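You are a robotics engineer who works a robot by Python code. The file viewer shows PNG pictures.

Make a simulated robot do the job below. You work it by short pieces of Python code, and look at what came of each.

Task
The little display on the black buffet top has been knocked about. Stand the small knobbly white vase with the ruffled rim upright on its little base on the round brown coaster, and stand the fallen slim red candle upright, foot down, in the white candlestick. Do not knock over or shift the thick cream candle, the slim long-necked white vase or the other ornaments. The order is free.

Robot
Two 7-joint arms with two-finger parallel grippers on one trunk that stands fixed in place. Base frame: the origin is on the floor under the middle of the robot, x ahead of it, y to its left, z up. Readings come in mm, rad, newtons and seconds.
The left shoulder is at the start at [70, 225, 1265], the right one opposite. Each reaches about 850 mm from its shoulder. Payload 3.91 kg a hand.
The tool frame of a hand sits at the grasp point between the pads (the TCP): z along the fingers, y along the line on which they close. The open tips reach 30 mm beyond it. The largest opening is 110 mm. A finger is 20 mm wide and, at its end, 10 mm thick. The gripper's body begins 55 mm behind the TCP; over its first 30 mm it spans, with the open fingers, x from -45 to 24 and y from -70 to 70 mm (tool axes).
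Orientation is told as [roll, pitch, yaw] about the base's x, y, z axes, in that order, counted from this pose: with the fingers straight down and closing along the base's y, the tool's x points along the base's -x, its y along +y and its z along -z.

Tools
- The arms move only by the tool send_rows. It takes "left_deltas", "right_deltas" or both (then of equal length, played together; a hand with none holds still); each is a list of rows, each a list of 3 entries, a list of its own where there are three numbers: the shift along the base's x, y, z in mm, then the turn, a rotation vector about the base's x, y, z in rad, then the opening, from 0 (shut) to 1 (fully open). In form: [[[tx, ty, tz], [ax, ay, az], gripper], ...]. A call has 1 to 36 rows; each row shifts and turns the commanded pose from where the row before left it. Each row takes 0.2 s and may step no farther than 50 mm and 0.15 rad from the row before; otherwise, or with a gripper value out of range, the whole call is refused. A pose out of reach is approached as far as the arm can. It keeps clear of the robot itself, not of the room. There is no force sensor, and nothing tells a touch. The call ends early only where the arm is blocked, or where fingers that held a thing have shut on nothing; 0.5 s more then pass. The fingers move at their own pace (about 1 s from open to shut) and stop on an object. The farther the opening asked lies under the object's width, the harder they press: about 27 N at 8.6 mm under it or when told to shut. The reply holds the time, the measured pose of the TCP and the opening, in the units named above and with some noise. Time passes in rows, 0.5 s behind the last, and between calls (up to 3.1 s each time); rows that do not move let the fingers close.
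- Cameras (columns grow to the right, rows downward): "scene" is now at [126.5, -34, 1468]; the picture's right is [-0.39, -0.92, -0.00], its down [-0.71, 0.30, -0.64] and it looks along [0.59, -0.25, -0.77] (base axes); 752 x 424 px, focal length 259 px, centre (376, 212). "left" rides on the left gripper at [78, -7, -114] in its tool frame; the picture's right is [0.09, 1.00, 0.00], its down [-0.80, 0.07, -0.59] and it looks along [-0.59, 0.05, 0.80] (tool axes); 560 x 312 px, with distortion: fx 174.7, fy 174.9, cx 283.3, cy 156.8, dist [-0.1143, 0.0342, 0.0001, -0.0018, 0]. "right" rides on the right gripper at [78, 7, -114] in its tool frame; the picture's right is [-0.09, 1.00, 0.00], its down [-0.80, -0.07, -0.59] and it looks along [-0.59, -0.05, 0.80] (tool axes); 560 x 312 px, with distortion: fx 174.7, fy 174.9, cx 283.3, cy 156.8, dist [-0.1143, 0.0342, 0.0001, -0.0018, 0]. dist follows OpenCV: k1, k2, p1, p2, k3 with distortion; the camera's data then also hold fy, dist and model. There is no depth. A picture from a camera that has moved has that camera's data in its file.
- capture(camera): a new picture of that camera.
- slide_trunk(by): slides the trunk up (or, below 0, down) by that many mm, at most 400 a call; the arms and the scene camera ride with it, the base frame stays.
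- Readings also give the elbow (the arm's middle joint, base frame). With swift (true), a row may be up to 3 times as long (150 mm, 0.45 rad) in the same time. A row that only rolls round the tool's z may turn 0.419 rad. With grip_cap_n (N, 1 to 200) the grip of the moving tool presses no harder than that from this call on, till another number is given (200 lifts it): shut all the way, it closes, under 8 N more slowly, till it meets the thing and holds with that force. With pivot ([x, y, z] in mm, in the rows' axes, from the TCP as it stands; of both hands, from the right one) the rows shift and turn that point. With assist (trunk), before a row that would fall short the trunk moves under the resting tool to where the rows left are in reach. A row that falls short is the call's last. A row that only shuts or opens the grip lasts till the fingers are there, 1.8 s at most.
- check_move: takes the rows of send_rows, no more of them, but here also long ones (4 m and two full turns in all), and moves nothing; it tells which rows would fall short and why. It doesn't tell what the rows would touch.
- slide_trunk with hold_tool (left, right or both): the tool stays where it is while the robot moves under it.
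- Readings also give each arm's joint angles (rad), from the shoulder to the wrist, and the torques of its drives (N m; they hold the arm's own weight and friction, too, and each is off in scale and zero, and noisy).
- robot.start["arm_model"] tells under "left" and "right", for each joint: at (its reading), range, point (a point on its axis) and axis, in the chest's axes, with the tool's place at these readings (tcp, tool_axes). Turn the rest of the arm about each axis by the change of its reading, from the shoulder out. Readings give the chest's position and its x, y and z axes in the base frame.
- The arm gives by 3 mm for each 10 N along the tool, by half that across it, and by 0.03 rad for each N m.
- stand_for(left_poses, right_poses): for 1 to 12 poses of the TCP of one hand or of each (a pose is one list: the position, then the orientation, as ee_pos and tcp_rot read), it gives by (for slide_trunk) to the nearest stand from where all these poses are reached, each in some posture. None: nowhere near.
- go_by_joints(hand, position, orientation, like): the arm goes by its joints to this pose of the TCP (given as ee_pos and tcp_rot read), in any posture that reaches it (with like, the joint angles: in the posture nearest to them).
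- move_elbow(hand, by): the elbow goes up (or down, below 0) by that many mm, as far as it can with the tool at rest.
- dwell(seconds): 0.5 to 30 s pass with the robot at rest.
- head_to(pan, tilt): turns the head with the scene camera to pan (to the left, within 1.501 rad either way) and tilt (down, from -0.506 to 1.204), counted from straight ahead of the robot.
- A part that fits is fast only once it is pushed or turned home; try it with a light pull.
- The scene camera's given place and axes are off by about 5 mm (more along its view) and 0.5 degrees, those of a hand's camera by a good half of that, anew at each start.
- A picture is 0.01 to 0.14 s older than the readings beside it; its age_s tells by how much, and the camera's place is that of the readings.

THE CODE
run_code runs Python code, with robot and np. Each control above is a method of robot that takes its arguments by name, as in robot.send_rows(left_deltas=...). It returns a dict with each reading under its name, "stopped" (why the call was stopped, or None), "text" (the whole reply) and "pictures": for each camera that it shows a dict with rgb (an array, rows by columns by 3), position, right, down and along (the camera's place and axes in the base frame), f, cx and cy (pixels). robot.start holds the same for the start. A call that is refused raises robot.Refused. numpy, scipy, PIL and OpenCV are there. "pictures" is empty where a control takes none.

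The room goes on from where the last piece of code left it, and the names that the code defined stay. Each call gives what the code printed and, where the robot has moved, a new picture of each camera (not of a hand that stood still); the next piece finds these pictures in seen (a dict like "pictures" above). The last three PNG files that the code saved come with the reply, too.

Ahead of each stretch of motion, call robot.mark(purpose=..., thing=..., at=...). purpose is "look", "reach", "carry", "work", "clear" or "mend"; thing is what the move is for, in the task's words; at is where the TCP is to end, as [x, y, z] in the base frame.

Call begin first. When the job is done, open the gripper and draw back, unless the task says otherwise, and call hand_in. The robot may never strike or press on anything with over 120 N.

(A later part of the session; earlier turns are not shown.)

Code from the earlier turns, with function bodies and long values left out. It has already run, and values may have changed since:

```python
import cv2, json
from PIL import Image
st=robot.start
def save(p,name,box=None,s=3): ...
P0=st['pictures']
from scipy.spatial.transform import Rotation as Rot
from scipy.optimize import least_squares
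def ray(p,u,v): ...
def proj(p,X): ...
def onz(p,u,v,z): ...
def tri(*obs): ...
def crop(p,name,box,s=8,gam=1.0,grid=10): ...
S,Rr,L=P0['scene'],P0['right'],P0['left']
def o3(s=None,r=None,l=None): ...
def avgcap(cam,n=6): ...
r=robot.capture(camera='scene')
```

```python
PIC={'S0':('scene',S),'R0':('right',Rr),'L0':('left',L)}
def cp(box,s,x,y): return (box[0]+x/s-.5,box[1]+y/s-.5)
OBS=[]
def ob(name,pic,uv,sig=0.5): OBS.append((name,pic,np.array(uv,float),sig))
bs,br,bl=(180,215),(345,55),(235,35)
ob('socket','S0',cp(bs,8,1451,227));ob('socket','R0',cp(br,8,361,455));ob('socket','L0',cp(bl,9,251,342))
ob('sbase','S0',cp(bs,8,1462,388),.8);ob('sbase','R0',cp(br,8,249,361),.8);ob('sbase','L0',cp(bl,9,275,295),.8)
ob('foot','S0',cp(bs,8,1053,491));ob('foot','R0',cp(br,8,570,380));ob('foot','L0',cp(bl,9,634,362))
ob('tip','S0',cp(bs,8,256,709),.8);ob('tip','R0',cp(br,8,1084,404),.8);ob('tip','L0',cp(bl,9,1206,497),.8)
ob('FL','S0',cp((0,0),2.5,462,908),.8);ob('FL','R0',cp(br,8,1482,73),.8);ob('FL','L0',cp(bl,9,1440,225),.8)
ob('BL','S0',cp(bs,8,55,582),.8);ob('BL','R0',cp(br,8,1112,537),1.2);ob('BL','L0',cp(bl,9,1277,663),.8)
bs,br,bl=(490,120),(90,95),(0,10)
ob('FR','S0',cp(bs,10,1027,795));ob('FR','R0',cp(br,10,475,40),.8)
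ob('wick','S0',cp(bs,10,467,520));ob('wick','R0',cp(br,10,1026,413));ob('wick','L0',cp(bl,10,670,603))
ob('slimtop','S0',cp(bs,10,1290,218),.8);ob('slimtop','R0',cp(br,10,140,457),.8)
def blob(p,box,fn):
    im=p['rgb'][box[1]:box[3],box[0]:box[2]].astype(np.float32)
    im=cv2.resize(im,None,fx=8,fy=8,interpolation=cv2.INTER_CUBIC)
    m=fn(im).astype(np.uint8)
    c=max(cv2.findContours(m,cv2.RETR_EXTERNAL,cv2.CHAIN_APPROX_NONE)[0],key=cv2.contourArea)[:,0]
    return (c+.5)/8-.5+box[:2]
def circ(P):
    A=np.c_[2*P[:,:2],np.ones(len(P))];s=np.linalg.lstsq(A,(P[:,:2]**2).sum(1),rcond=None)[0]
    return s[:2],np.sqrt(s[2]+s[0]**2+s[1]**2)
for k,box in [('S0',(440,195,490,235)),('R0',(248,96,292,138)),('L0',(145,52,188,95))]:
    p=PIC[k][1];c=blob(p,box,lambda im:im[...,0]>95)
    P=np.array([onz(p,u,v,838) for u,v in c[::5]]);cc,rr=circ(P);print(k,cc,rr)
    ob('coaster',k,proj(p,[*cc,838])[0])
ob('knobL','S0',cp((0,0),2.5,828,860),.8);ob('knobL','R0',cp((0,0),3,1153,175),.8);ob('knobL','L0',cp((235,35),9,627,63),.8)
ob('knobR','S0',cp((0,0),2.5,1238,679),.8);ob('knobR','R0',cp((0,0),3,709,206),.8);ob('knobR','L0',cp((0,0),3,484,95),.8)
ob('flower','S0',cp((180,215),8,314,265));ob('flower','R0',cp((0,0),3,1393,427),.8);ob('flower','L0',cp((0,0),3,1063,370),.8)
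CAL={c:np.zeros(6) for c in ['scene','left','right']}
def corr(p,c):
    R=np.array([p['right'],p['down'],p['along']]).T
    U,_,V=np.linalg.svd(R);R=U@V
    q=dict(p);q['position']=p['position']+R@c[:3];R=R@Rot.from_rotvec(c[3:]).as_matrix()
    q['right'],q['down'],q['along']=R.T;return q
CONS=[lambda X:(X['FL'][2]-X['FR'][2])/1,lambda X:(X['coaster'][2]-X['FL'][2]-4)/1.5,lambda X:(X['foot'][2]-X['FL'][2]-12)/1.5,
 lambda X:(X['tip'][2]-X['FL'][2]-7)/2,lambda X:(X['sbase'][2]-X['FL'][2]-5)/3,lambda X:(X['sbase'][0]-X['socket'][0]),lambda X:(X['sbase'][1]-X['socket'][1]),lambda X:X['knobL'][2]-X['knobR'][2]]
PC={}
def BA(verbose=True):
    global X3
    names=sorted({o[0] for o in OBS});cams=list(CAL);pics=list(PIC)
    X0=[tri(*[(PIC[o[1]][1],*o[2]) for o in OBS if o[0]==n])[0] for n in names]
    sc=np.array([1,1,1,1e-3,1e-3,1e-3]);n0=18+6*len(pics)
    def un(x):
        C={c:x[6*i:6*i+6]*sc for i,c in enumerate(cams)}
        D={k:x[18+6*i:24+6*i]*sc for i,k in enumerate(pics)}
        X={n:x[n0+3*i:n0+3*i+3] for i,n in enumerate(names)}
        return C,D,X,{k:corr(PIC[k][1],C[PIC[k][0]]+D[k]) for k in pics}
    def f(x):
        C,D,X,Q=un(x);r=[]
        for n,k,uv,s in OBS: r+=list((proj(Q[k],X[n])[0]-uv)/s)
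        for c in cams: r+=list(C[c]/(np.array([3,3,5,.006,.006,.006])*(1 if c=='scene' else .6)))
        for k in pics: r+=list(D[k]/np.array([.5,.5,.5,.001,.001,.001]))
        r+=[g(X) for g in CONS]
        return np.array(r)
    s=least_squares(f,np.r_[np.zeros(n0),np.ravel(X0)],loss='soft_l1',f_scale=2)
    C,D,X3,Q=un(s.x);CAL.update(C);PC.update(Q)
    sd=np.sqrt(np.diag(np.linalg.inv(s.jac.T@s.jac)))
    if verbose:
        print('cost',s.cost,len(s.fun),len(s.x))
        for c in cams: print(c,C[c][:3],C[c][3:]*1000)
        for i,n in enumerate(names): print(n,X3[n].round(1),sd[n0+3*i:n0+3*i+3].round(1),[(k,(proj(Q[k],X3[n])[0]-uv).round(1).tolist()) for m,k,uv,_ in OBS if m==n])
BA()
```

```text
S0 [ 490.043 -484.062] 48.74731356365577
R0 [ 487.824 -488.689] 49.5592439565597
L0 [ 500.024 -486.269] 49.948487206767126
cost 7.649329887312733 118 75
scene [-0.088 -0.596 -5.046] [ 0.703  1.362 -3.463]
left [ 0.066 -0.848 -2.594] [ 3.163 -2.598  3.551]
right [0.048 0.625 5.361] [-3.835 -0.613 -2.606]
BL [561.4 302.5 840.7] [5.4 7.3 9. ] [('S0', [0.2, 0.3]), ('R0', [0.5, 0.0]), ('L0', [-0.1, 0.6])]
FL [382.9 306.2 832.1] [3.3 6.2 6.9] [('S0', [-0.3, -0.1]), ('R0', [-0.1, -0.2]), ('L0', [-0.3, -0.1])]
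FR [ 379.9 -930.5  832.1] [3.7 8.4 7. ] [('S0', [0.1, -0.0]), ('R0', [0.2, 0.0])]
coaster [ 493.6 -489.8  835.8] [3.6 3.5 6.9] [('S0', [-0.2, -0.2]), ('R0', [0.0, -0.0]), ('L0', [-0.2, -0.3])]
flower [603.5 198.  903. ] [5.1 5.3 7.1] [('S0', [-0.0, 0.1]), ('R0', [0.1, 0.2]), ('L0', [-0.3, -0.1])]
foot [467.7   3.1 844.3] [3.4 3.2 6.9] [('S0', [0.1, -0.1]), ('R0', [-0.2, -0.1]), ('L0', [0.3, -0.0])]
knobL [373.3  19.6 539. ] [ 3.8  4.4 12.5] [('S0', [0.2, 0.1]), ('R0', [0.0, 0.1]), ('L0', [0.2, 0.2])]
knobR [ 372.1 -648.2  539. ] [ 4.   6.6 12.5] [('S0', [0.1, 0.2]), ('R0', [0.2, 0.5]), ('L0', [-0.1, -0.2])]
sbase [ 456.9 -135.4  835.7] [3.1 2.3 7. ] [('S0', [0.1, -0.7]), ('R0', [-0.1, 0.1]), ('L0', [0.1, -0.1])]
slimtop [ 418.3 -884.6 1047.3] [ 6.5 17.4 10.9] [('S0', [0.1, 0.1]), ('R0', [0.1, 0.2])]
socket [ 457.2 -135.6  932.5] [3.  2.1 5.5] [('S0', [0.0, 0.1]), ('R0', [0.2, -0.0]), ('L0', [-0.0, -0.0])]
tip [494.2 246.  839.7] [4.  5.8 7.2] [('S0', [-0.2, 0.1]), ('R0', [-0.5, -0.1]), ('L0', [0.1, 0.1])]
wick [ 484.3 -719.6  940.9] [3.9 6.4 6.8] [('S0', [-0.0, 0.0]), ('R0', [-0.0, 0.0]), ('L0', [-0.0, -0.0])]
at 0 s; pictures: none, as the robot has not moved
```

```python
AM=st['arm_model']
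R0=np.diag([-1.,1,-1])
def Rof(rpy): return Rot.from_euler('xyz',rpy).as_matrix()@R0
def rpyof(R): return Rot.from_matrix(R@R0.T).as_euler('xyz')
CH=np.array(st['chest position']);CA=np.array(st['chest axes']).T
def fk(h,q,dz=0,full=False):
    m=AM[h];R=np.eye(3);t=np.zeros(3);pts=[];ax=[]
    for i in range(7):
        a=np.array(m['axis'][i]);a/=np.linalg.norm(a);p=np.array(m['point'][i])
        pts.append(R@p+t);ax.append(CA@R@a)
        Ri=cv2.Rodrigues(a*(q[i]-m['at'][i]))[0]
        t=t+R@(p-Ri@p);R=R@Ri
    o=CH+[0,0,dz]
    T=CA@(R@m['tcp']+t)+o;Rt=CA@R@np.array(m['tool_axes']).T
    if full: return T,Rt,np.array(pts)@CA.T+o,np.array(ax)
    return T,Rt
def ik(h,P,R,q0,dz=0,it=80,mid=0.0):
    lim=np.array(AM[h]['range']);q=np.array(q0,float)
    for k in range(it):
        T,Rt,pts,ax=fk(h,q,dz,True)
        e=np.r_[(P-T)/300,Rot.from_matrix(R@Rt.T).as_rotvec()]
        if np.linalg.norm(e)<1e-3 and (mid==0 or k>it-20):break
        J=np.r_[np.cross(ax,T-pts).T/300,ax.T]
        W=np.ones(7)
        for _ in range(2):
            Jw=J*W;Jp=Jw.T@np.linalg.inv(Jw@Jw.T+2e-3*np.eye(6));dq=Jp@e
            if mid and k<it-20:
                u=(q-lim.mean(1))/(lim[:,1]-lim[:,0])*2
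                dq+=W*((np.eye(7)-Jp@Jw)@(-mid*u**3))
            W=W*~(((q<=lim[:,0]+1e-6)&(dq<0))|((q>=lim[:,1]-1e-6)&(dq>0)))
        dq*=min(1,.4/max(abs(dq).max(),1e-9));q=np.clip(q+dq,lim[:,0],lim[:,1])
    return q,np.linalg.norm(e)
def margin(h,q):
    lim=np.array(AM[h]['range']);return np.minimum(q-lim[:,0],lim[:,1]-q).min()
rng=np.random.default_rng(0)
def iks(h,P,R,dz,n=25,show=True):
    lim=np.array(AM[h]['range']);out=[]
    for i in range(n):
        q,e=ik(h,np.array(P,float),R,rng.uniform(lim[:,0],lim[:,1]),dz,mid=.4)
        if e<3e-3 and all(abs(q-o).max()>.3 for o in out): out.append(q)
    out.sort(key=lambda q:-margin(h,q))
    if show:
        for q in out: 
            pts=fk(h,q,dz,True)[2];print('  ',q.round(2),'m',margin(h,q).round(2),'elbow',pts[3].round(),'wr',pts[4].round())
    return out
def Rzx(z,x):
    z=np.array(z,float);z/=np.linalg.norm(z);x=np.array(x,float);x-=z*(x@z);x/=np.linalg.norm(x);return np.array([x,np.cross(z,x),z]).T
def dirv(yaw,down):
    yaw,down=np.radians([yaw,down]);return np.array([np.cos(yaw)*np.cos(down),np.sin(yaw)*np.cos(down),-np.sin(down)])
print(fk('left',st['left_joint angles'])[0],fk('right',st['right_joint angles'])[0])
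for dz in [0,-150]:
  for sg in [1,-1]:
    print('dz',dz,'camera to foot' if sg==1 else 'camera to tip')
    print(' pick');iks('left',[478,95,865],Rzx([0,0,-1],[-.1*sg,-sg,0]),dz)
    for yaw in [-20,-60,-85]:
        print(' place',yaw);iks('left',[457,-125,1030],Rzx(dirv(yaw,0),[0,0,-sg]),dz)
```

```text
[ 435.055  -72.07  1367.441] [ 323.662 -424.299 1280.99 ]
dz 0 camera to foot
 pick
   [ 1.53  0.4  -1.96  1.53 -1.16 -0.03 -2.11] m 0.31 elbow [ 354.  326. 1244.] wr [ 480.   96. 1130.]
   [ 0.25  0.05 -0.51  1.64  0.56 -1.88  1.42] m 0.13 elbow [163. 230. 978.] wr [ 407.   92. 1032.]
 place -20
   [ 0.05  0.04 -1.14  1.83  0.81 -0.22 -0.13] m 0.44 elbow [ 94. 220. 964.] wr [ 209.  -37. 1014.]
   [ 1.78 -0.2  -2.44  1.88  0.18 -1.64  2.32] m 0.13 elbow [ 359.  152. 1309.] wr [ 302.  -10. 1081.]
 place -60
   [ 0.29  0.43 -0.93  1.91 -0.12 -0.1   0.51] m 0.61 elbow [ 162.  338. 1000.] wr [ 328.  106. 1024.]
 place -85
   [ 0.59  0.48 -0.98  1.69 -0.49  0.33  0.68] m 0.83 elbow [ 232.  350. 1043.] wr [ 419.  134. 1049.]
dz 0 camera to tip
 pick
   [ 1.43  0.43 -1.82  1.51 -1.25 -0.11  0.98] m 0.21 elbow [ 349.  333. 1220.] wr [ 485.   99. 1130.]
   [ 0.19 -0.03 -0.35  1.66  0.12 -1.86 -1.43] m 0.15 elbow [146. 209. 973.] wr [ 408.  112. 1034.]
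 place -20
   [ 1.65 -0.15 -2.2   1.84 -0.75 -1.66 -0.18] m 0.25 elbow [ 365.  166. 1275.] wr [ 289.  -50. 1104.]
   [-0.29 -0.19 -0.84  1.87  0.43 -0.07  2.74] m 0.22 elbow [  1. 156. 980.] wr [ 207.  -36. 1025.]
   [ 0.51  0.16 -1.58  1.77  1.21 -0.49 -3.  ] m 0.0 elbow [ 216.  253. 1002.] wr [218. -33. 995.]
 place -60
   [ 0.8   0.59 -1.54  1.9   0.33 -0.12 -2.31] m 0.61 elbow [ 258.  377. 1083.] wr [ 331.  107. 1024.]
 place -85
   [ 0.95  0.6  -1.51  1.71 -0.01  0.39 -2.16] m 0.81 elbow [ 283.  378. 1114.] wr [ 411.  131. 1046.]
dz -150 camera to foot
 pick
   [ 1.96  0.42 -2.03  1.73 -1.23  0.3  -1.96] m 0.24 elbow [ 334.  332. 1212.] wr [ 457.   89. 1127.]
 place -20
   [ 1.84  0.13 -2.08  2.1   0.44 -1.55  1.67] m 0.41 elbow [ 363.  249. 1184.] wr [ 303.   11. 1037.]
   [ 1.8   0.17 -1.99  2.11  0.12 -1.55  1.89] m 0.4 elbow [ 364.  259. 1175.] wr [ 301.    8. 1054.]
   [ 0.23 -0.13 -1.17  2.06  1.01 -0.56 -0.47] m 0.27 elbow [145. 167. 829.] wr [212. -55. 995.]
 place -60
   [ 0.59  0.46 -0.88  2.14 -0.28 -0.41  0.87] m 0.38 elbow [235. 345. 892.] wr [ 348.  111. 1011.]
 place -85
   [ 0.86  0.55 -0.96  1.91 -0.49  0.19  1.07] m 0.6 elbow [279. 368. 950.] wr [ 422.  137. 1037.]
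dz -150 camera to tip
 pick
   [ 1.91  0.44 -1.96  1.72 -1.29  0.26  1.16] m 0.18 elbow [ 337.  337. 1199.] wr [ 459.   89. 1127.]
 place -20
   [ 1.68  0.17 -1.75  2.09 -0.66 -1.56 -0.71] m 0.42 elbow [ 369.  257. 1142.] wr [ 294.  -14. 1087.]
   [-0.   -0.26 -1.05  2.08  0.82 -0.46  2.53] m 0.14 elbow [ 81. 132. 828.] wr [ 209.  -55. 1003.]
 place -60
   [ 1.04  0.65 -1.36  2.14  0.05 -0.39 -2.02] m 0.37 elbow [290. 391. 991.] wr [ 350.  113. 1018.]
 place -85
   [ 1.09  0.65 -1.26  1.93 -0.23  0.23 -1.93] m 0.59 elbow [ 296.  392. 1005.] wr [ 418.  136. 1036.]
at 0 s; pictures: none, as the robot has not moved
```

```python
bs,br,bl=(490,120),(90,95),(0,10)
print('knob rim',tri((PC['S0'],*cp(bs,10,665,485)),(PC['R0'],*cp(br,10,790,410)),(PC['L0'],*cp(bl,10,340,535))))
print('cream top',tri((PC['S0'],*cp(bs,10,470,510)),(PC['R0'],*cp(br,10,1015,417)),(PC['L0'],*cp(bl,10,642,600))))
def overlay(p,name,box,s,shapes,gam=.7,pts=[]):
    im=crop(p,None,box,s,gam)
    t=np.linspace(0,2*np.pi,60)
    for (x,y,z,r) in shapes:
        uv=proj(p,np.c_[x+r*np.cos(t),y+r*np.sin(t),z+0*t]);uv=(uv-box[:2]+.5)*s
        cv2.polylines(im,[uv.round().astype(np.int32)],True,(255,0,0),1)
    for P in pts:
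        uv=(proj(p,P)-box[:2]+.5)*s
        if len(uv)==1: cv2.drawMarker(im,tuple(uv[0].round().astype(int).tolist()),(0,160,255),0,10,1)
        else: cv2.polylines(im,[uv.round().astype(np.int32)],False,(0,160,255),1)
    if name: Image.fromarray(im).save(name)
    return im
sh=[(484,-720,832,33),(484,-720,945,33),(420,-886,832,28),(420,-886,1047,20),(487,-812,920,48),(487,-812,862,36)]
overlay(PC['S0'],'a.png',(490,120,640,220),8,sh);overlay(PC['R0'],'b.png',(90,95,230,175),8,sh);overlay(PC['L0'],'c.png',(0,10,130,110),8,sh)
for dz in [0,-150,-250]:
    for yaw,dn in [(-20,20),(-20,45),(-20,70)]:
        print(dz,yaw,dn)
        for sg in [1,-1]:
            iks('right',[487,-812,895],Rzx(dirv(yaw,dn),[0,0,-sg]),dz,n=8)
```

```text
knob rim (array([ 481.522, -805.826,  928.12 ]), [0.7, 0.3, 0.5])
cream top (array([ 483.882, -720.488,  944.861]), [1.7, 0.9, 1.0])
0 -20 20
   [ 0.4   1.04 -0.42  0.35 -0.11  0.56  1.09] m 0.31 elbow [ 150. -479. 1125.] wr [ 281. -699.  999.]
   [ 0.71  0.81  2.01  0.21 -0.34 -0.77 -1.44] m 0.18 elbow [ 191. -454. 1111.] wr [ 287. -684.  972.]
   [ 0.8   0.77  2.1   0.32 -0.2  -0.85  1.5 ] m 0.29 elbow [ 210. -446. 1115.] wr [ 296. -682.  981.]
   [ 0.46  1.06 -0.84  0.32  0.21  0.56 -1.63] m 0.29 elbow [ 154. -478. 1126.] wr [ 277. -693.  984.]
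0 -20 45
   [ 0.78  0.82  1.31  0.3  -0.17 -0.86 -0.98] m 0.27 elbow [ 210. -456. 1132.] wr [ 323. -702. 1042.]
   [ 0.93  1.09 -1.46  0.22 -0.3   0.59  1.54] m 0.18 elbow [ 197. -481. 1172.] wr [ 334. -712. 1074.]
   [ 0.9   0.8   1.51  0.3   0.17 -0.86  1.71] m 0.27 elbow [ 225. -454. 1145.] wr [ 342. -699. 1058.]
   [ 0.93  1.13 -1.59  0.29 -0.19  0.58 -1.46] m 0.26 elbow [ 189. -487. 1176.] wr [ 330. -711. 1070.]
0 -20 70
-150 -20 20
   [-0.    1.07  0.61  0.87 -0.68  0.07  0.71] m 0.79 elbow [  87. -493.  981.] wr [ 256. -724.  989.]
   [ 0.27  0.91  0.89  0.79 -0.88 -0.23  0.3 ] m 0.59 elbow [ 129. -471.  952.] wr [ 248. -730.  970.]
   [ 0.57  0.74  1.27  0.78 -0.91 -0.67 -0.19] m 0.56 elbow [ 188. -441.  942.] wr [ 256. -719.  937.]
   [ 0.32  1.59 -0.97  0.96  0.27  0.28 -1.27] m 0.93 elbow [  85. -524. 1109.] wr [ 260. -709.  979.]
   [ 1.31  0.58  1.77  0.95  0.37 -1.15  1.13] m 0.8 elbow [ 301. -406. 1048.] wr [ 323. -686.  998.]
   [-0.44  1.34  0.35  0.97 -0.2   0.29 -1.81] m 0.71 elbow [  61. -518. 1049.] wr [ 265. -709.  989.]
-150 -20 45
   [ 0.99  0.66  1.18  0.82  0.2  -1.27 -1.21] m 0.74 elbow [ 264. -422.  996.] wr [ 352. -692. 1027.]
   [ 0.89  0.68  1.17  0.83 -0.15 -1.28 -0.84] m 0.73 elbow [ 248. -428.  981.] wr [ 333. -699. 1011.]
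   [ 0.76  0.83  1.06  0.69 -0.68 -1.13 -0.25] m 0.66 elbow [ 209. -458.  984.] wr [ 302. -727. 1005.]
   [-0.78  1.79  0.15  0.81 -0.27  0.5   1.86] m 0.37 elbow [ 133. -516. 1149.] wr [ 322. -715. 1068.]
   [2.08 1.05 2.57 0.7  0.68 0.37 2.89] m 0.0 elbow [ 200. -490. 1167.] wr [ 299. -736. 1061.]
   [ 1.23  0.7   1.26  0.67  0.73 -1.1   1.32] m 0.64 elbow [ 278. -432. 1046.] wr [ 371. -701. 1065.]
   [ 1.27  1.42 -1.29  0.65 -0.78  0.29 -1.89] m 0.61 elbow [ 135. -518. 1100.] wr [ 324. -731. 1085.]
   [-0.74  1.85 -0.06  0.83 -0.09  0.52 -1.09] m 0.41 elbow [ 141. -513. 1162.] wr [ 317. -715. 1063.]
-150 -20 70
-250 -20 20
   [ 0.97  1.73 -1.25  1.1  -0.1   0.3   1.69] m 0.83 elbow [  50. -523. 1036.] wr [ 263. -707.  982.]
   [ 1.07  0.58  1.45  1.05 -0.5  -1.24 -0.81] m 0.76 elbow [ 282. -405.  900.] wr [ 300. -689.  922.]
   [-0.    1.19  0.73  0.96 -0.83 -0.05  0.81] m 0.64 elbow [  86. -507.  914.] wr [ 251. -729.  983.]
   [2.57 1.07 2.33 0.99 0.75 0.04 2.65] m 0.24 elbow [ 154. -494. 1118.] wr [ 253. -725.  983.]
   [ 1.44  0.57  1.5   1.02  0.62 -1.21  1.1 ] m 0.8 elbow [ 311. -402.  983.] wr [ 328. -687.  999.]
   [-0.36  1.3   0.76  1.02 -0.64  0.12 -2.07] m 0.8 elbow [  61. -517.  946.] wr [ 258. -720.  990.]
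   [ 0.27  1.81 -0.86  1.09  0.18  0.29 -1.17] m 0.75 elbow [  68. -519. 1072.] wr [ 260. -708.  977.]
   [ 2.1   1.74 -2.05  1.07 -0.39  0.25 -1.77] m 0.52 elbow [  47. -523.  990.] wr [ 262. -711.  988.]
-250 -20 45
   [-0.44  1.86  0.08  0.79 -0.59  0.55  1.69] m 0.7 elbow [ 127. -511. 1084.] wr [ 328. -713. 1071.]
   [ 1.11  0.72  0.96  0.86  0.26 -1.43 -1.13] m 0.58 elbow [ 268. -435.  929.] wr [ 355. -693. 1014.]
   [ 1.59  1.32 -1.01  0.41 -1.15 -0.07  0.88] m 0.31 elbow [ 162. -510. 1026.] wr [ 307. -751. 1080.]
   [-1.03  2.21 -1.08  0.53  1.04  0.21 -2.9 ] m 0.1 elbow [ 216. -476. 1090.] wr [ 301. -748. 1070.]
   [2.55 1.01 2.49 0.84 0.4  0.6  2.63] m 0.08 elbow [ 167. -485. 1129.] wr [ 302. -723. 1047.]
   [-0.38  1.95 -0.24  0.86 -0.31  0.62 -1.18] m 0.62 elbow [ 129. -505. 1106.] wr [ 323. -710. 1061.]
   [ 1.4   0.76  0.97  0.63  0.92 -1.21  1.31] m 0.55 elbow [ 276. -443.  991.] wr [ 378. -700. 1061.]
   [ 1.8   1.35 -1.47  0.49 -1.09  0.13 -2.1 ] m 0.38 elbow [ 154. -512. 1035.] wr [ 317. -741. 1085.]
-250 -20 70
at 0 s; pictures: a.png, b.png, c.png
```

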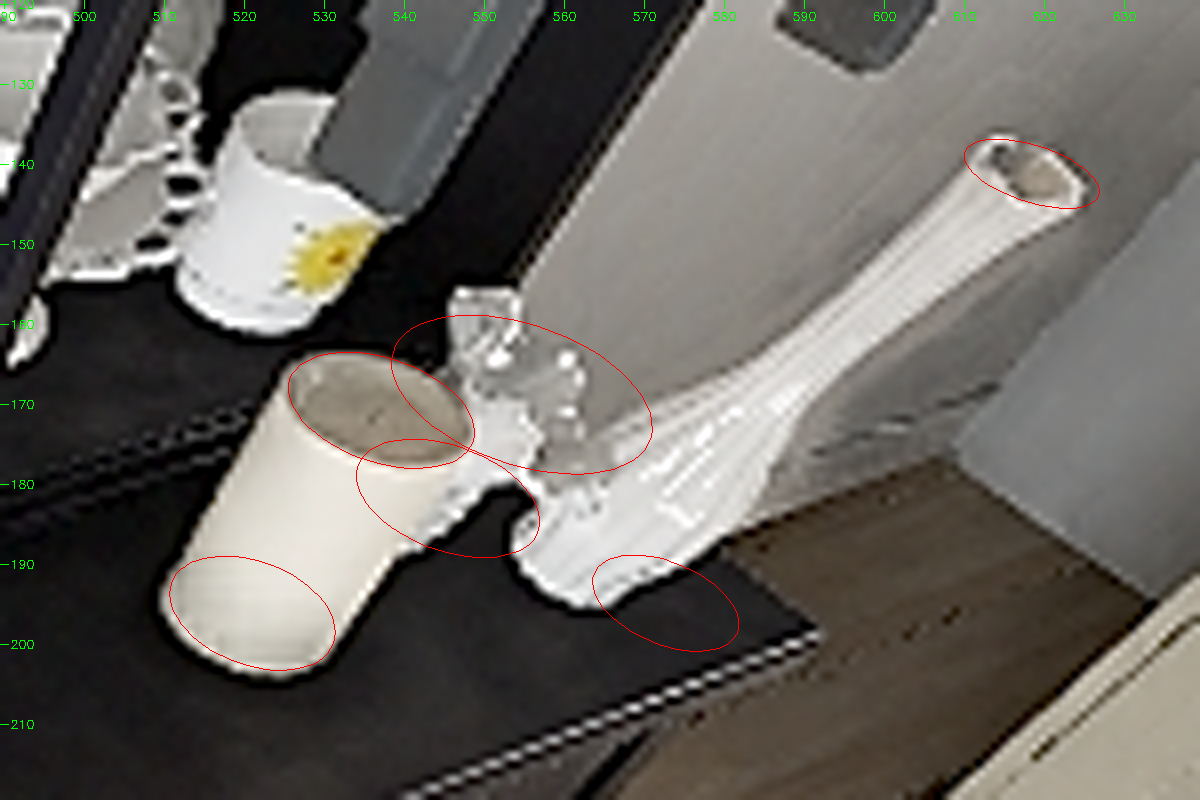

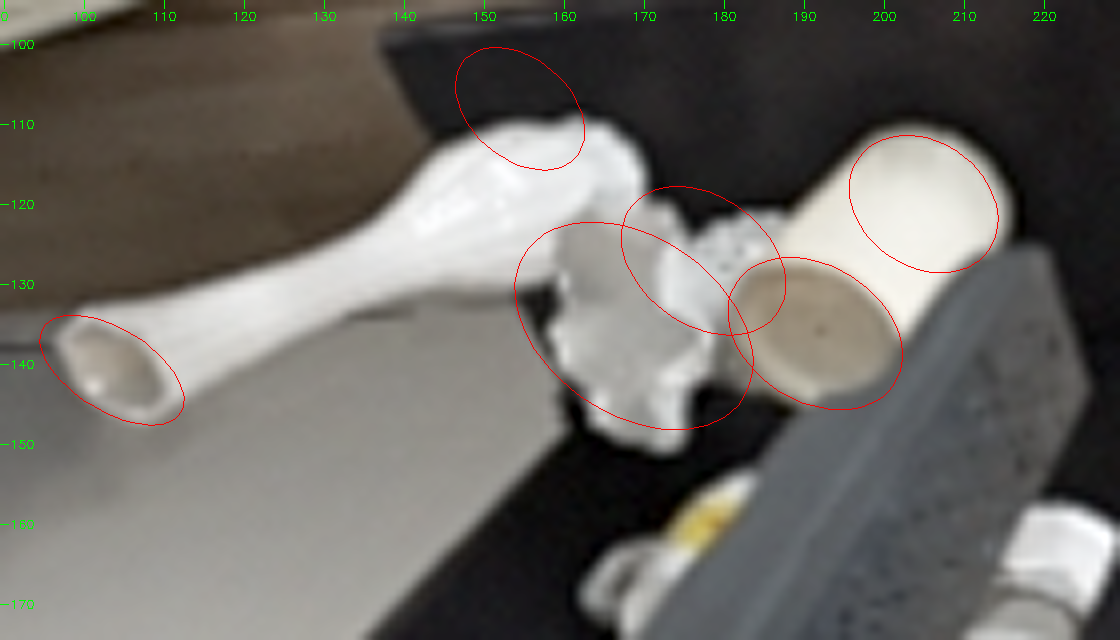

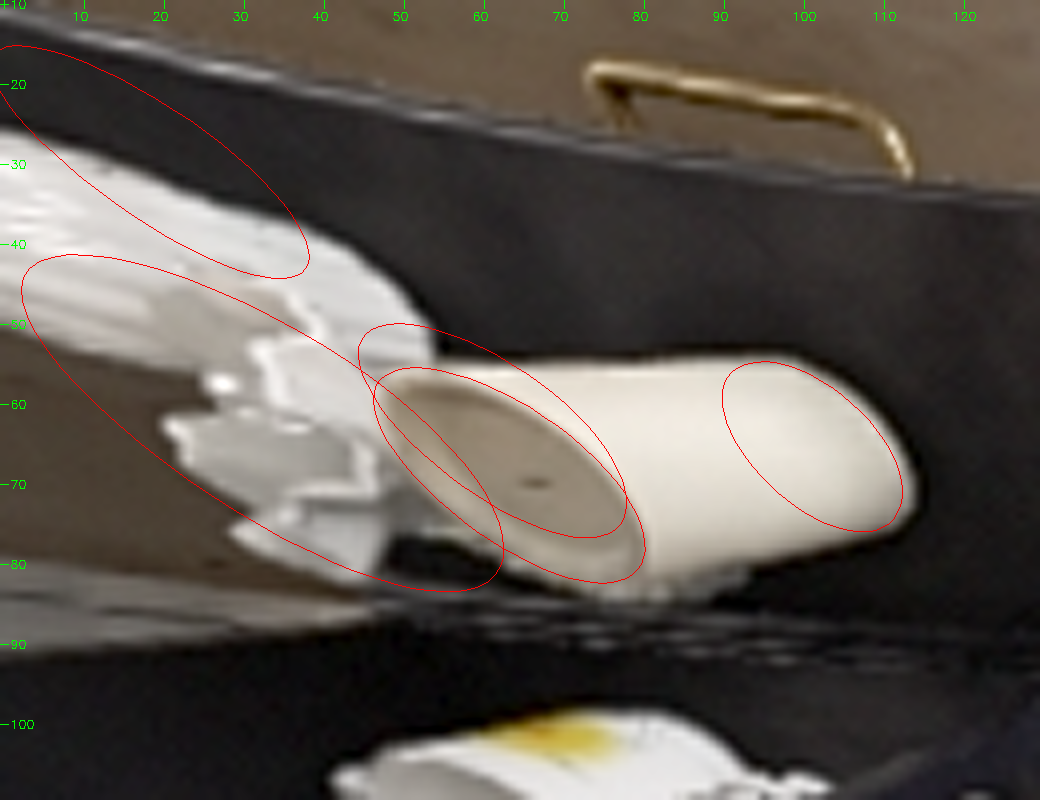

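```python
robot.mark(purpose='reach',thing='small knobbly white vase',at=[326,-428,1130])
r=robot.slide_trunk(by=-150);print(r['text']);last=r
```

```text
clock: 2.4
left_ee_pos: [438.6, -75.1, 1217.5]
left_tcp_rot: [0.004, 0.001, 0.001]
left_finger_gap: 109.8
left_joint angles: [2.901, -0.201, -2.456, 1.272, -0.148, 1.559, -2.58]
left_joint torques: [10.68, 8.32, 0.04, -8.37, -0.02, -0.14, 0.1]
left_elbow: [155.4, 154.3, 1395.0]
right_ee_pos: [326.5, -427.8, 1129.3]
right_tcp_rot: [0.002, -0.003, 0.0]
right_finger_gap: 110.2
right_joint angles: [0.264, 2.564, -0.068, 1.906, -1.464, 0.993, 1.787]
right_joint torques: [5.46, 6.66, 4.05, -5.49, 0.08, -0.18, 0.11]
right_elbow: [25.9, -392.4, 1362.5]
trunk travel left (down, up): [-610.0, 330.0]
chest position: [2.5, -2.7, 1113.9]
chest axes: [[1.0, 0.0, -0.0025], [0.0, 1.0, 0.0019], [0.0025, -0.0019, 1.0]]
head pan, tilt: [-0.403, 0.878]
at 2 s; pictures: scene, right, left
```

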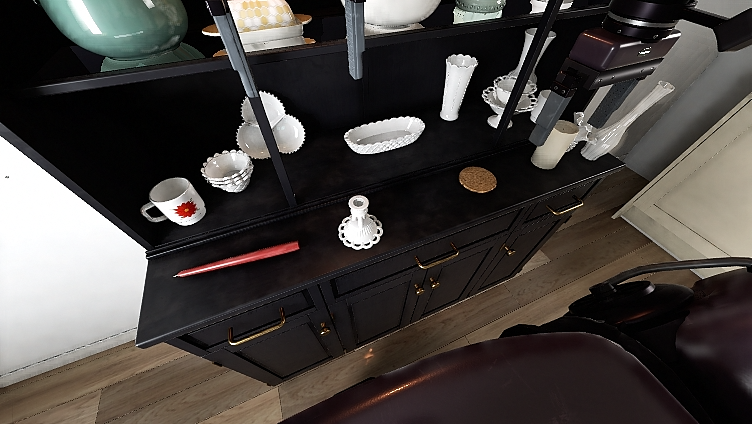

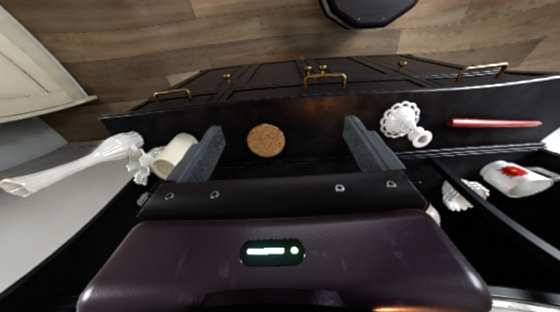

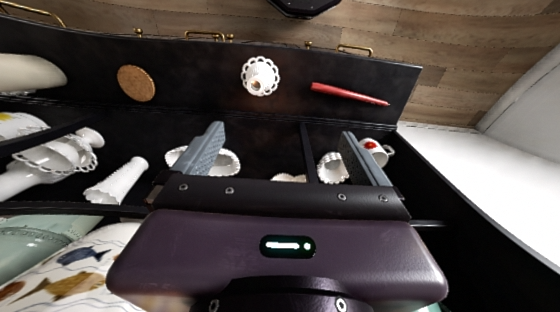

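```python
S1,R1,L1=avgcap('scene'),avgcap('right'),avgcap('left')
print(seen['scene']['position'],S1['position'],seen['left']['position'],L1['position'])
PIC.update(S1=('scene',S1),R1=('right',R1),L1=('left',L1))
crop(S1,'a.png',(125,185,395,355),6,0.7)
crop(R1,'b.png',(365,55,560,165),8,0.7)
crop(L1,'c.png',(230,35,430,135),8,0.7)
```

```text
[ 125.9  -33.5 1317.8] [ 125.9  -33.5 1317.8] [ 359.2  -83.  1330.8] [ 359.2  -83.  1330.8]
at 2 s; pictures: a.png, b.png, c.png
```

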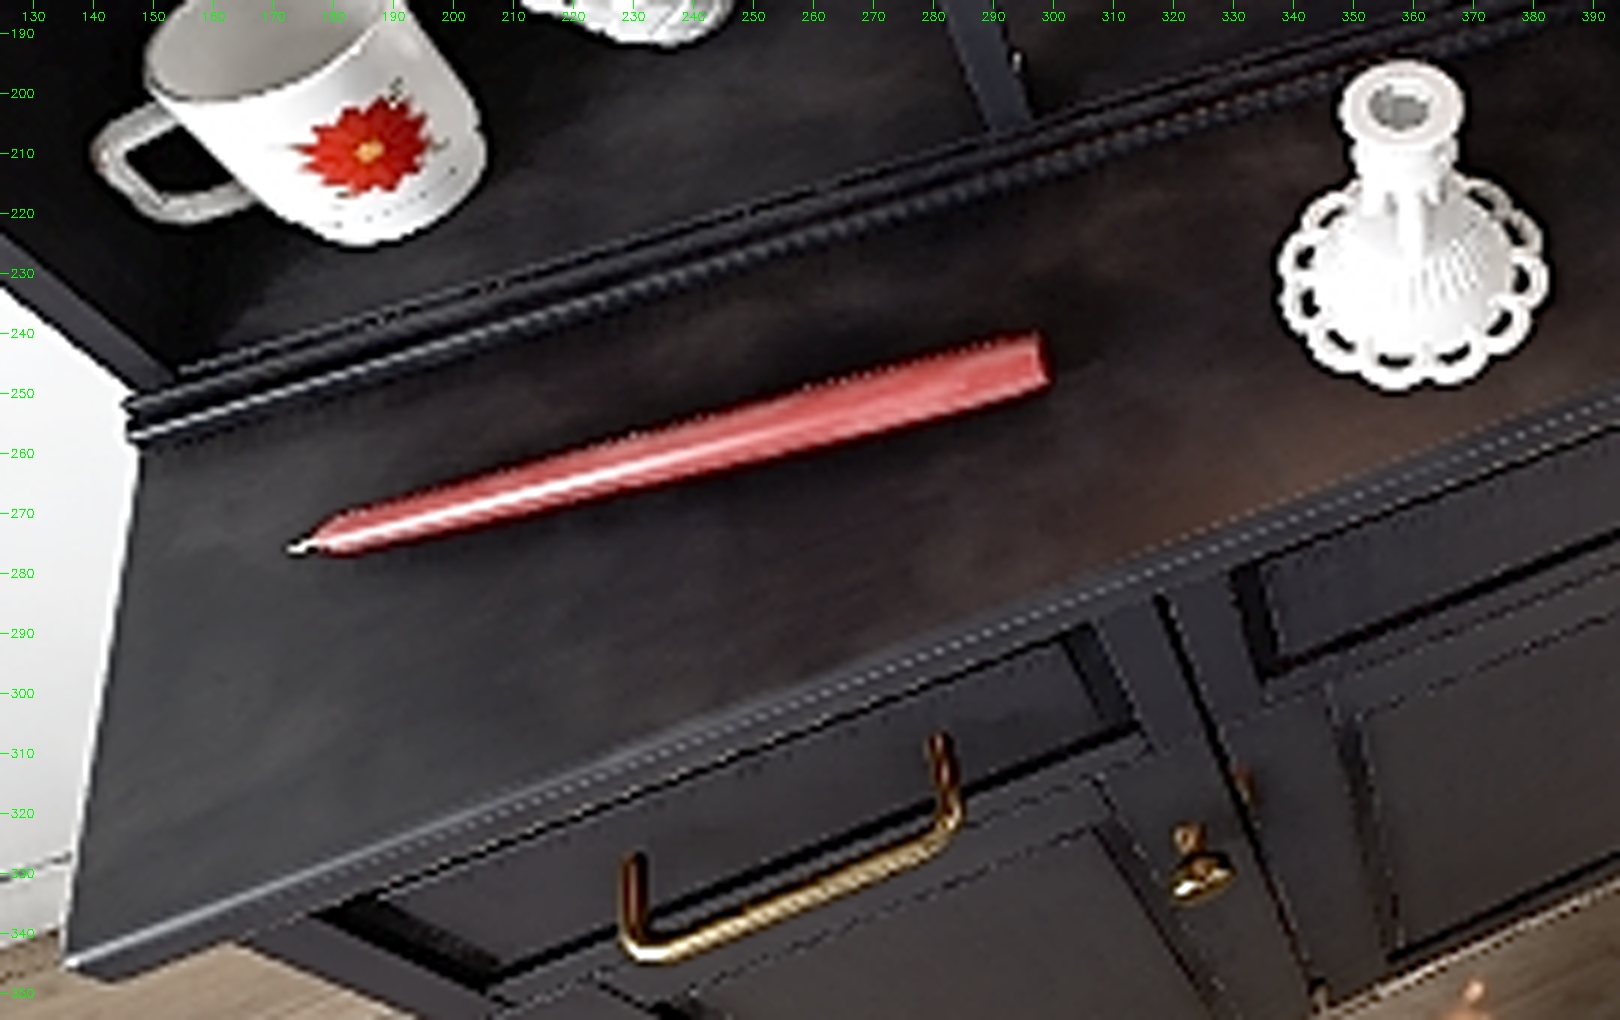

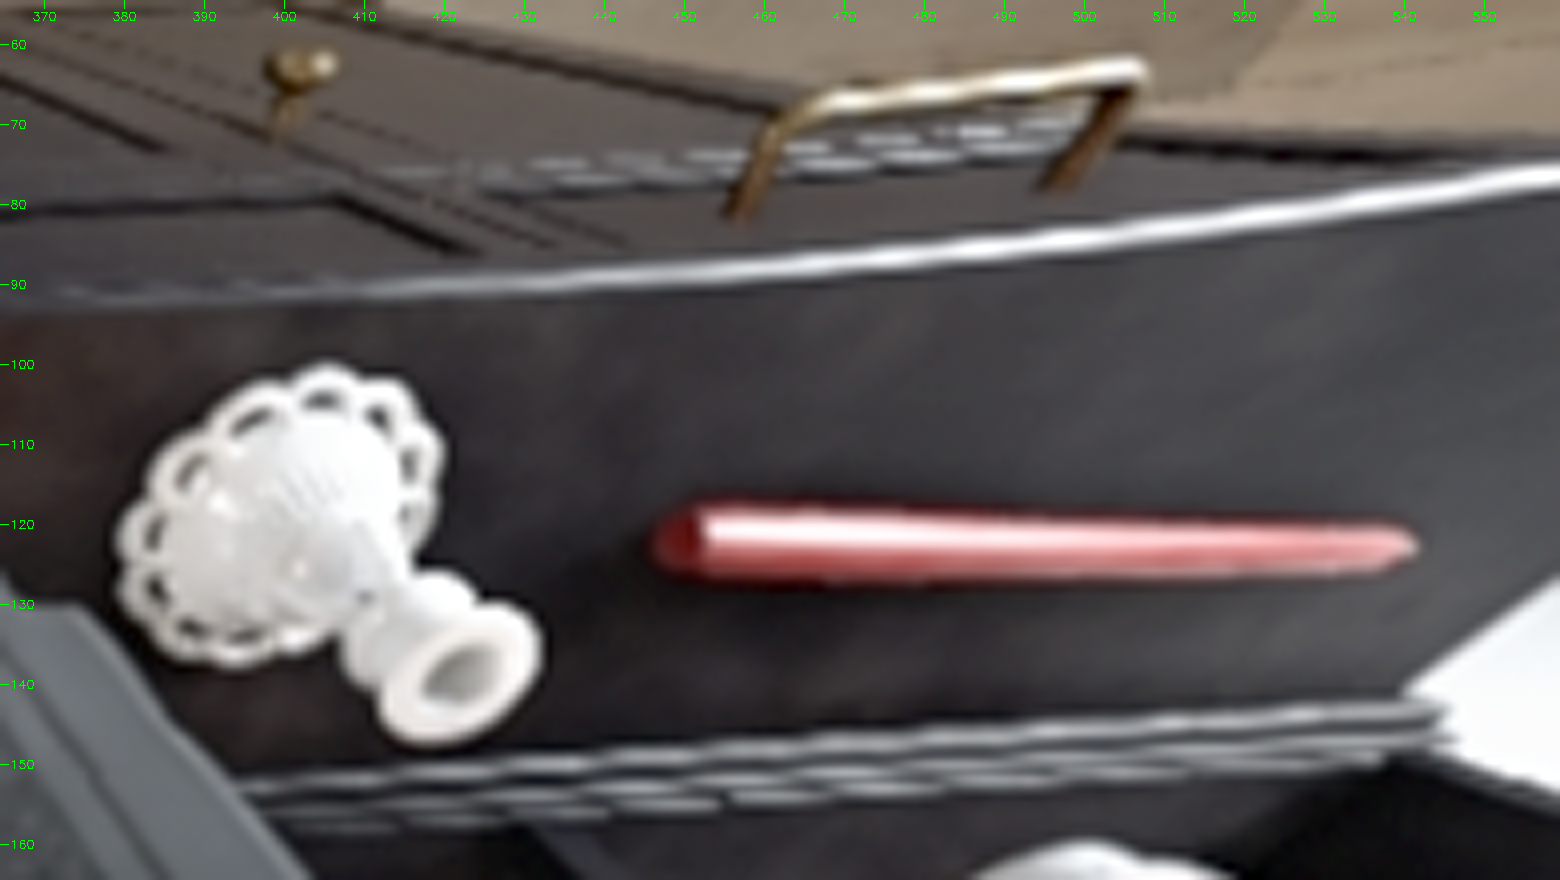

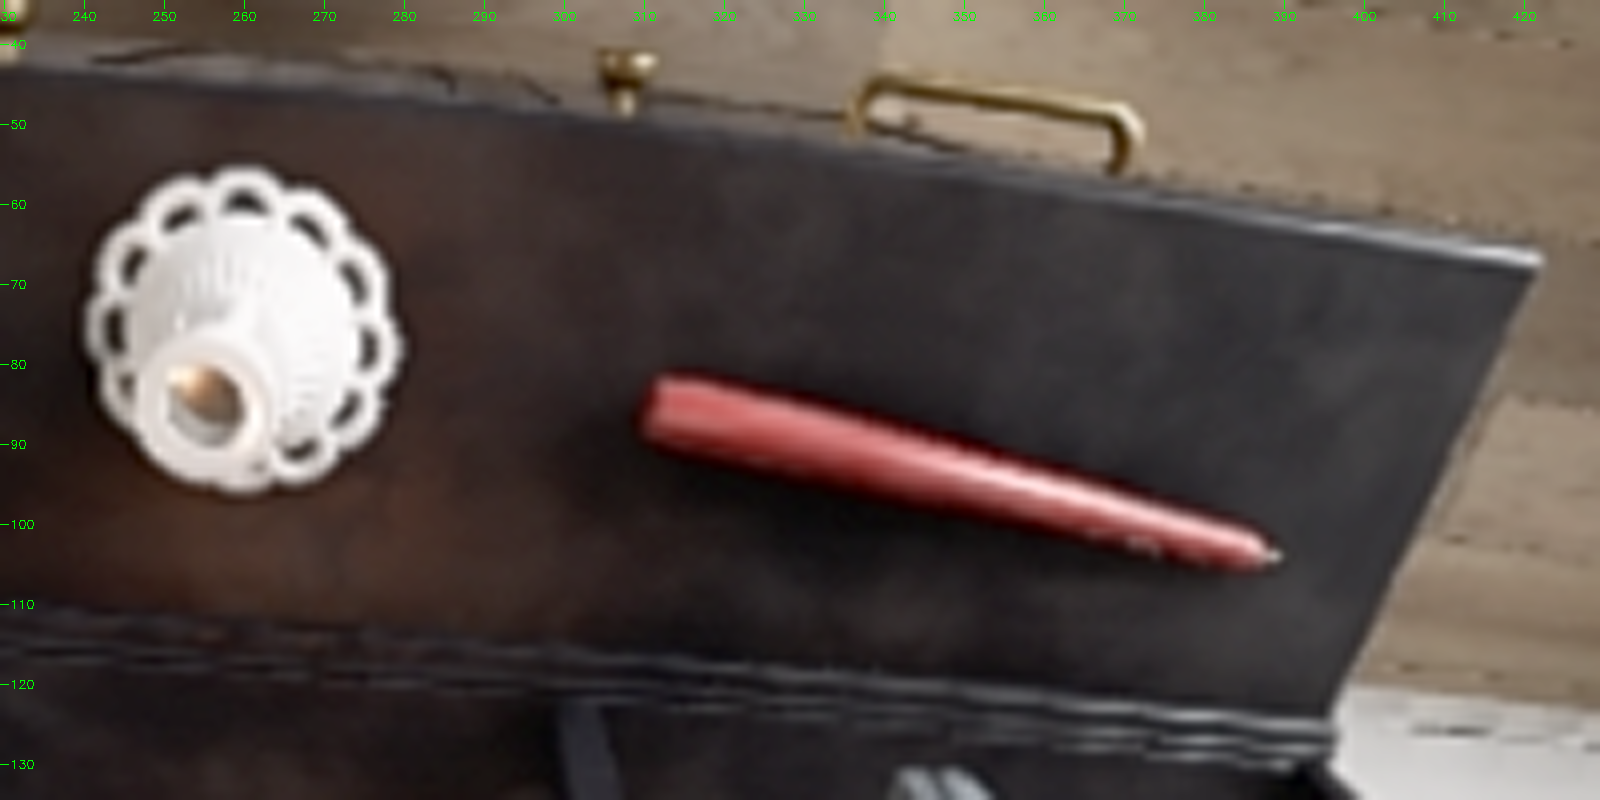

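```python
crop(S1,'a.png',(520,70,690,185),9,0.7)
crop(R1,'b.png',(0,105,200,205),8,0.7)
```

```text
at 2 s; pictures: a.png, b.png
```

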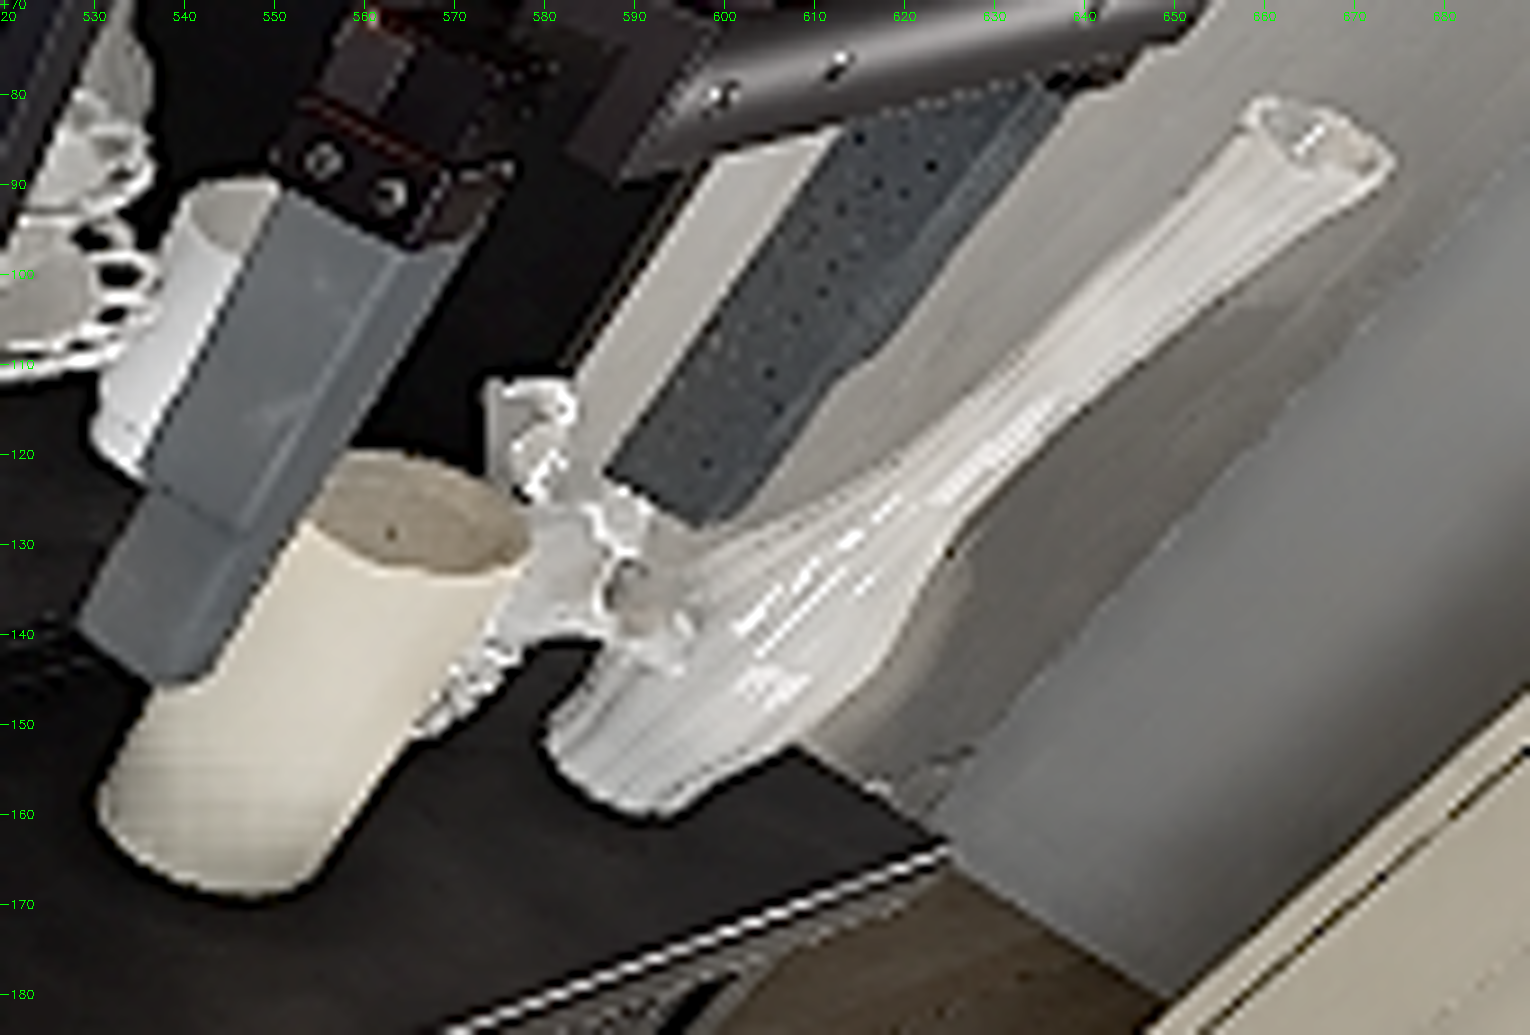

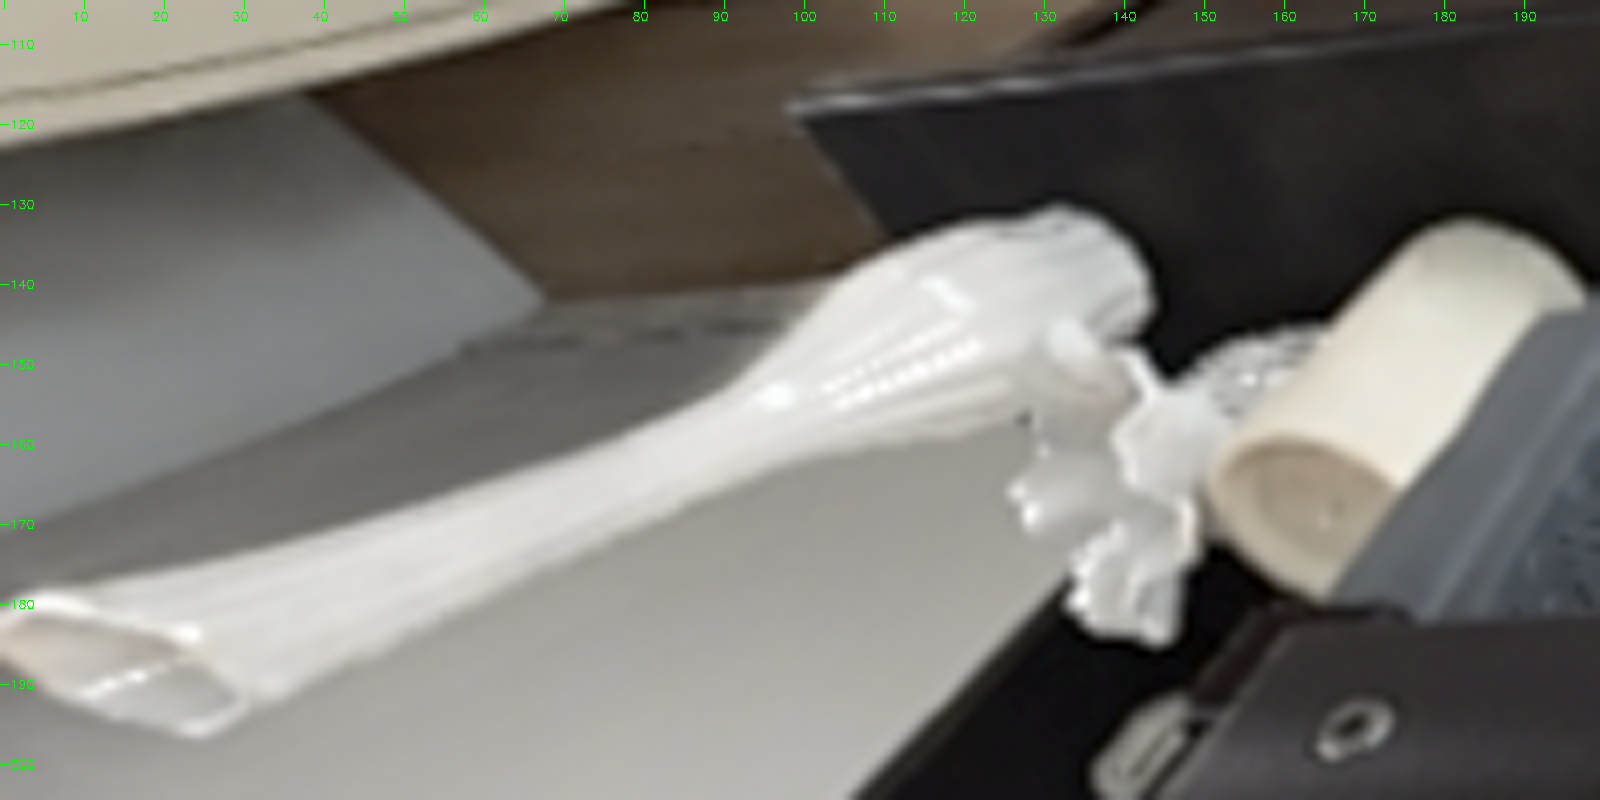

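```python
bs,br,bl=(125,185),(365,55),(230,35)
ob('socket','S1',cp(bs,6,1400,106));ob('socket','R1',cp(br,8,461,674));ob('socket','L1',cp(bl,8,205,405))
ob('sbase','S1',cp(bs,6,1414,277),1.2);ob('sbase','R1',cp(br,8,283,519),1.2);ob('sbase','L1',cp(bl,8,244,335),1.)
ob('foot','S1',cp(bs,6,1043,358));ob('foot','R1',cp(br,8,677,541));ob('foot','L1',cp(bl,8,648,405))
ob('tip','S1',cp(bs,6,311,544),.8);ob('tip','R1',cp(br,8,1410,547),.8);ob('tip','L1',cp(bl,8,1268,554),.8)
ob('FL','S1',cp(bs,6,62,965),.8);ob('FL','L1',cp(bl,8,1542,260),.8)
ob('BL','S1',cp(bs,6,128,438),.8);ob('BL','R1',cp(br,8,1438,710),1.2);ob('BL','L1',cp(bl,8,1333,723),.8)
ob('flower','S1',cp(bs,6,369,150))
ob('knobL','S1',cp(bs,6,1202,877),.8);ob('knobL','R1',cp(br,8,300,68),.8);ob('knobL','L1',cp(bl,8,627,65),.8)
bs,br=(520,70),(0,105)
ob('FR','S1',cp(bs,9,950,848));ob('FR','R1',cp(br,8,787,105),.8)
ob('wick','S1',cp(bs,9,391,532));ob('wick','R1',cp(br,8,1332,512),.8)
ob('slimtop','S1',cp(bs,9,1318,139),.8);ob('slimtop','R1',cp(br,8,115,666),1.5)
for k,box in [('S1',(452,160,505,200)),('R1',(242,118,292,162)),('L1',(110,58,162,108))]:
    p=PIC[k][1];c=blob(p,box,lambda im:im[...,0]>85)
    P=np.array([onz(p,u,v,838) for u,v in c[::5]]);cc,rr=circ(P);print(k,cc,rr)
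    ob('coaster',k,proj(p,[*cc,838])[0])
BA()
ZT=X3['FL'][2]
for k,b,s,pts in [('S1',bs,9,[(545,738),(570,780),(610,808),(660,817),(690,800)]),('R1',br,8,[(1040,212),(1080,210),(1125,240),(1150,285),(1148,325)])]:
    P=np.array([onz(PC[k],*cp(b,s,*q),ZT) for q in pts]);print(P,circ(P))
```

```text
S1 [ 489.328 -482.88 ] 49.479425565106936
R1 [ 490.096 -489.241] 50.56003751677256
L1 [ 498.7   -486.634] 49.10232924826811
cost 13.00649493835923 196 93
scene [-0.634 -0.329 -5.358] [ 2.435  2.354 -3.38 ]
left [ 0.031 -0.647 -2.812] [ 2.809 -2.505  3.197]
right [-0.157  0.474  5.646] [-4.558 -0.647 -3.012]
BL [559.6 300.4 844.8] [3.5 4.1 4.3] [('S0', [0.0, 0.3]), ('R0', [1.4, -0.0]), ('L0', [0.1, 0.4]), ('S1', [0.5, 0.0]), ('R1', [-0.2, -0.6]), ('L1', [0.2, 0.7])]
FL [383.6 305.  833.3] [2.8 3.7 3.6] [('S0', [-0.3, -0.3]), ('R0', [-0.0, -0.0]), ('L0', [-0.5, 0.0]), ('S1', [-0.1, -0.1]), ('L1', [-0.0, -0.6])]
FR [ 380.6 -931.   833.3] [3.2 5.  3.7] [('S0', [-0.0, -0.1]), ('R0', [-0.1, 0.1]), ('S1', [0.2, 0.1]), ('R1', [0.4, -0.1])]
coaster [ 493.9 -490.   836.9] [2.7 2.3 3.6] [('S0', [-0.3, -0.2]), ('R0', [-0.0, 0.1]), ('L0', [-0.3, -0.2]), ('S1', [-0.2, -0.1]), ('R1', [0.0, -0.1]), ('L1', [-0.1, -0.1])]
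flower [603.6 197.2 904. ] [3.9 3.4 4.3] [('S0', [0.0, 0.0]), ('R0', [0.1, 0.3]), ('L0', [-0.4, -0.0]), ('S1', [-0.0, 0.0])]
foot [467.8   2.3 845.8] [2.6 2.2 3.6] [('S0', [0.2, -0.1]), ('R0', [-0.1, 0.0]), ('L0', [0.2, -0.0]), ('S1', [0.0, 0.1]), ('R1', [-0.0, -0.2]), ('L1', [0.2, 0.3])]
knobL [372.8  18.1 541.3] [3.1 3.  6.6] [('S0', [0.5, 0.4]), ('R0', [0.0, -0.1]), ('L0', [0.0, -0.0]), ('S1', [-0.4, -0.1]), ('R1', [-0.1, 0.5]), ('L1', [-0.0, -0.0])]
knobR [ 372.7 -647.8  541.3] [3.6 4.3 6.6] [('S0', [0.0, 0.2]), ('R0', [0.2, 0.5]), ('L0', [-0.2, -0.2])]
sbase [ 457.2 -135.6  836.6] [2.5 1.9 4. ] [('S0', [0.1, -0.6]), ('R0', [-0.0, 0.2]), ('L0', [0.1, -0.0]), ('S1', [-0.2, -0.4]), ('R1', [-0.6, 0.2]), ('L1', [0.0, -0.2])]
slimtop [ 415.5 -875.5 1053.8] [3.5 6.8 4. ] [('S0', [0.2, -0.1]), ('R0', [0.2, 0.1]), ('S1', [0.1, 0.2]), ('R1', [-0.0, 0.2])]
socket [ 457.6 -135.8  932.7] [2.4 1.7 3.2] [('S0', [0.0, 0.2]), ('R0', [0.2, 0.0]), ('L0', [-0.1, 0.0]), ('S1', [0.1, 0.0]), ('R1', [0.1, 0.0]), ('L1', [0.1, -0.0])]
tip [494.3 243.9 841.3] [3.  3.5 3.8] [('S0', [0.3, -0.1]), ('R0', [-0.5, -0.0]), ('L0', [-0.2, 0.1]), ('S1', [-0.7, 0.0]), ('R1', [-0.1, -0.3]), ('L1', [0.1, -0.2])]
wick [ 484.9 -720.2  940.5] [3.  3.8 3.8] [('S0', [-0.3, 0.3]), ('R0', [-0.1, 0.0]), ('L0', [0.1, -0.0]), ('S1', [0.2, -0.3]), ('R1', [-0.3, -0.0])]
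[[ 473.566 -858.769  833.347]
 [ 454.033 -847.195  833.347]
 [ 438.411 -846.805  833.347]
 [ 428.728 -857.934  833.347]
 [ 431.083 -874.819  833.347]] (array([ 451.022, -866.76 ]), np.float64(22.621278661142348))
[[ 427.853 -867.752  833.347]
 [ 428.702 -852.135  833.347]
 [ 441.748 -842.173  833.347]
 [ 460.245 -843.317  833.347]
 [ 476.418 -854.104  833.347]] (array([ 452.296, -865.693]), np.float64(25.638575939587316))
at 2 s; pictures: none, as the robot has not moved
```

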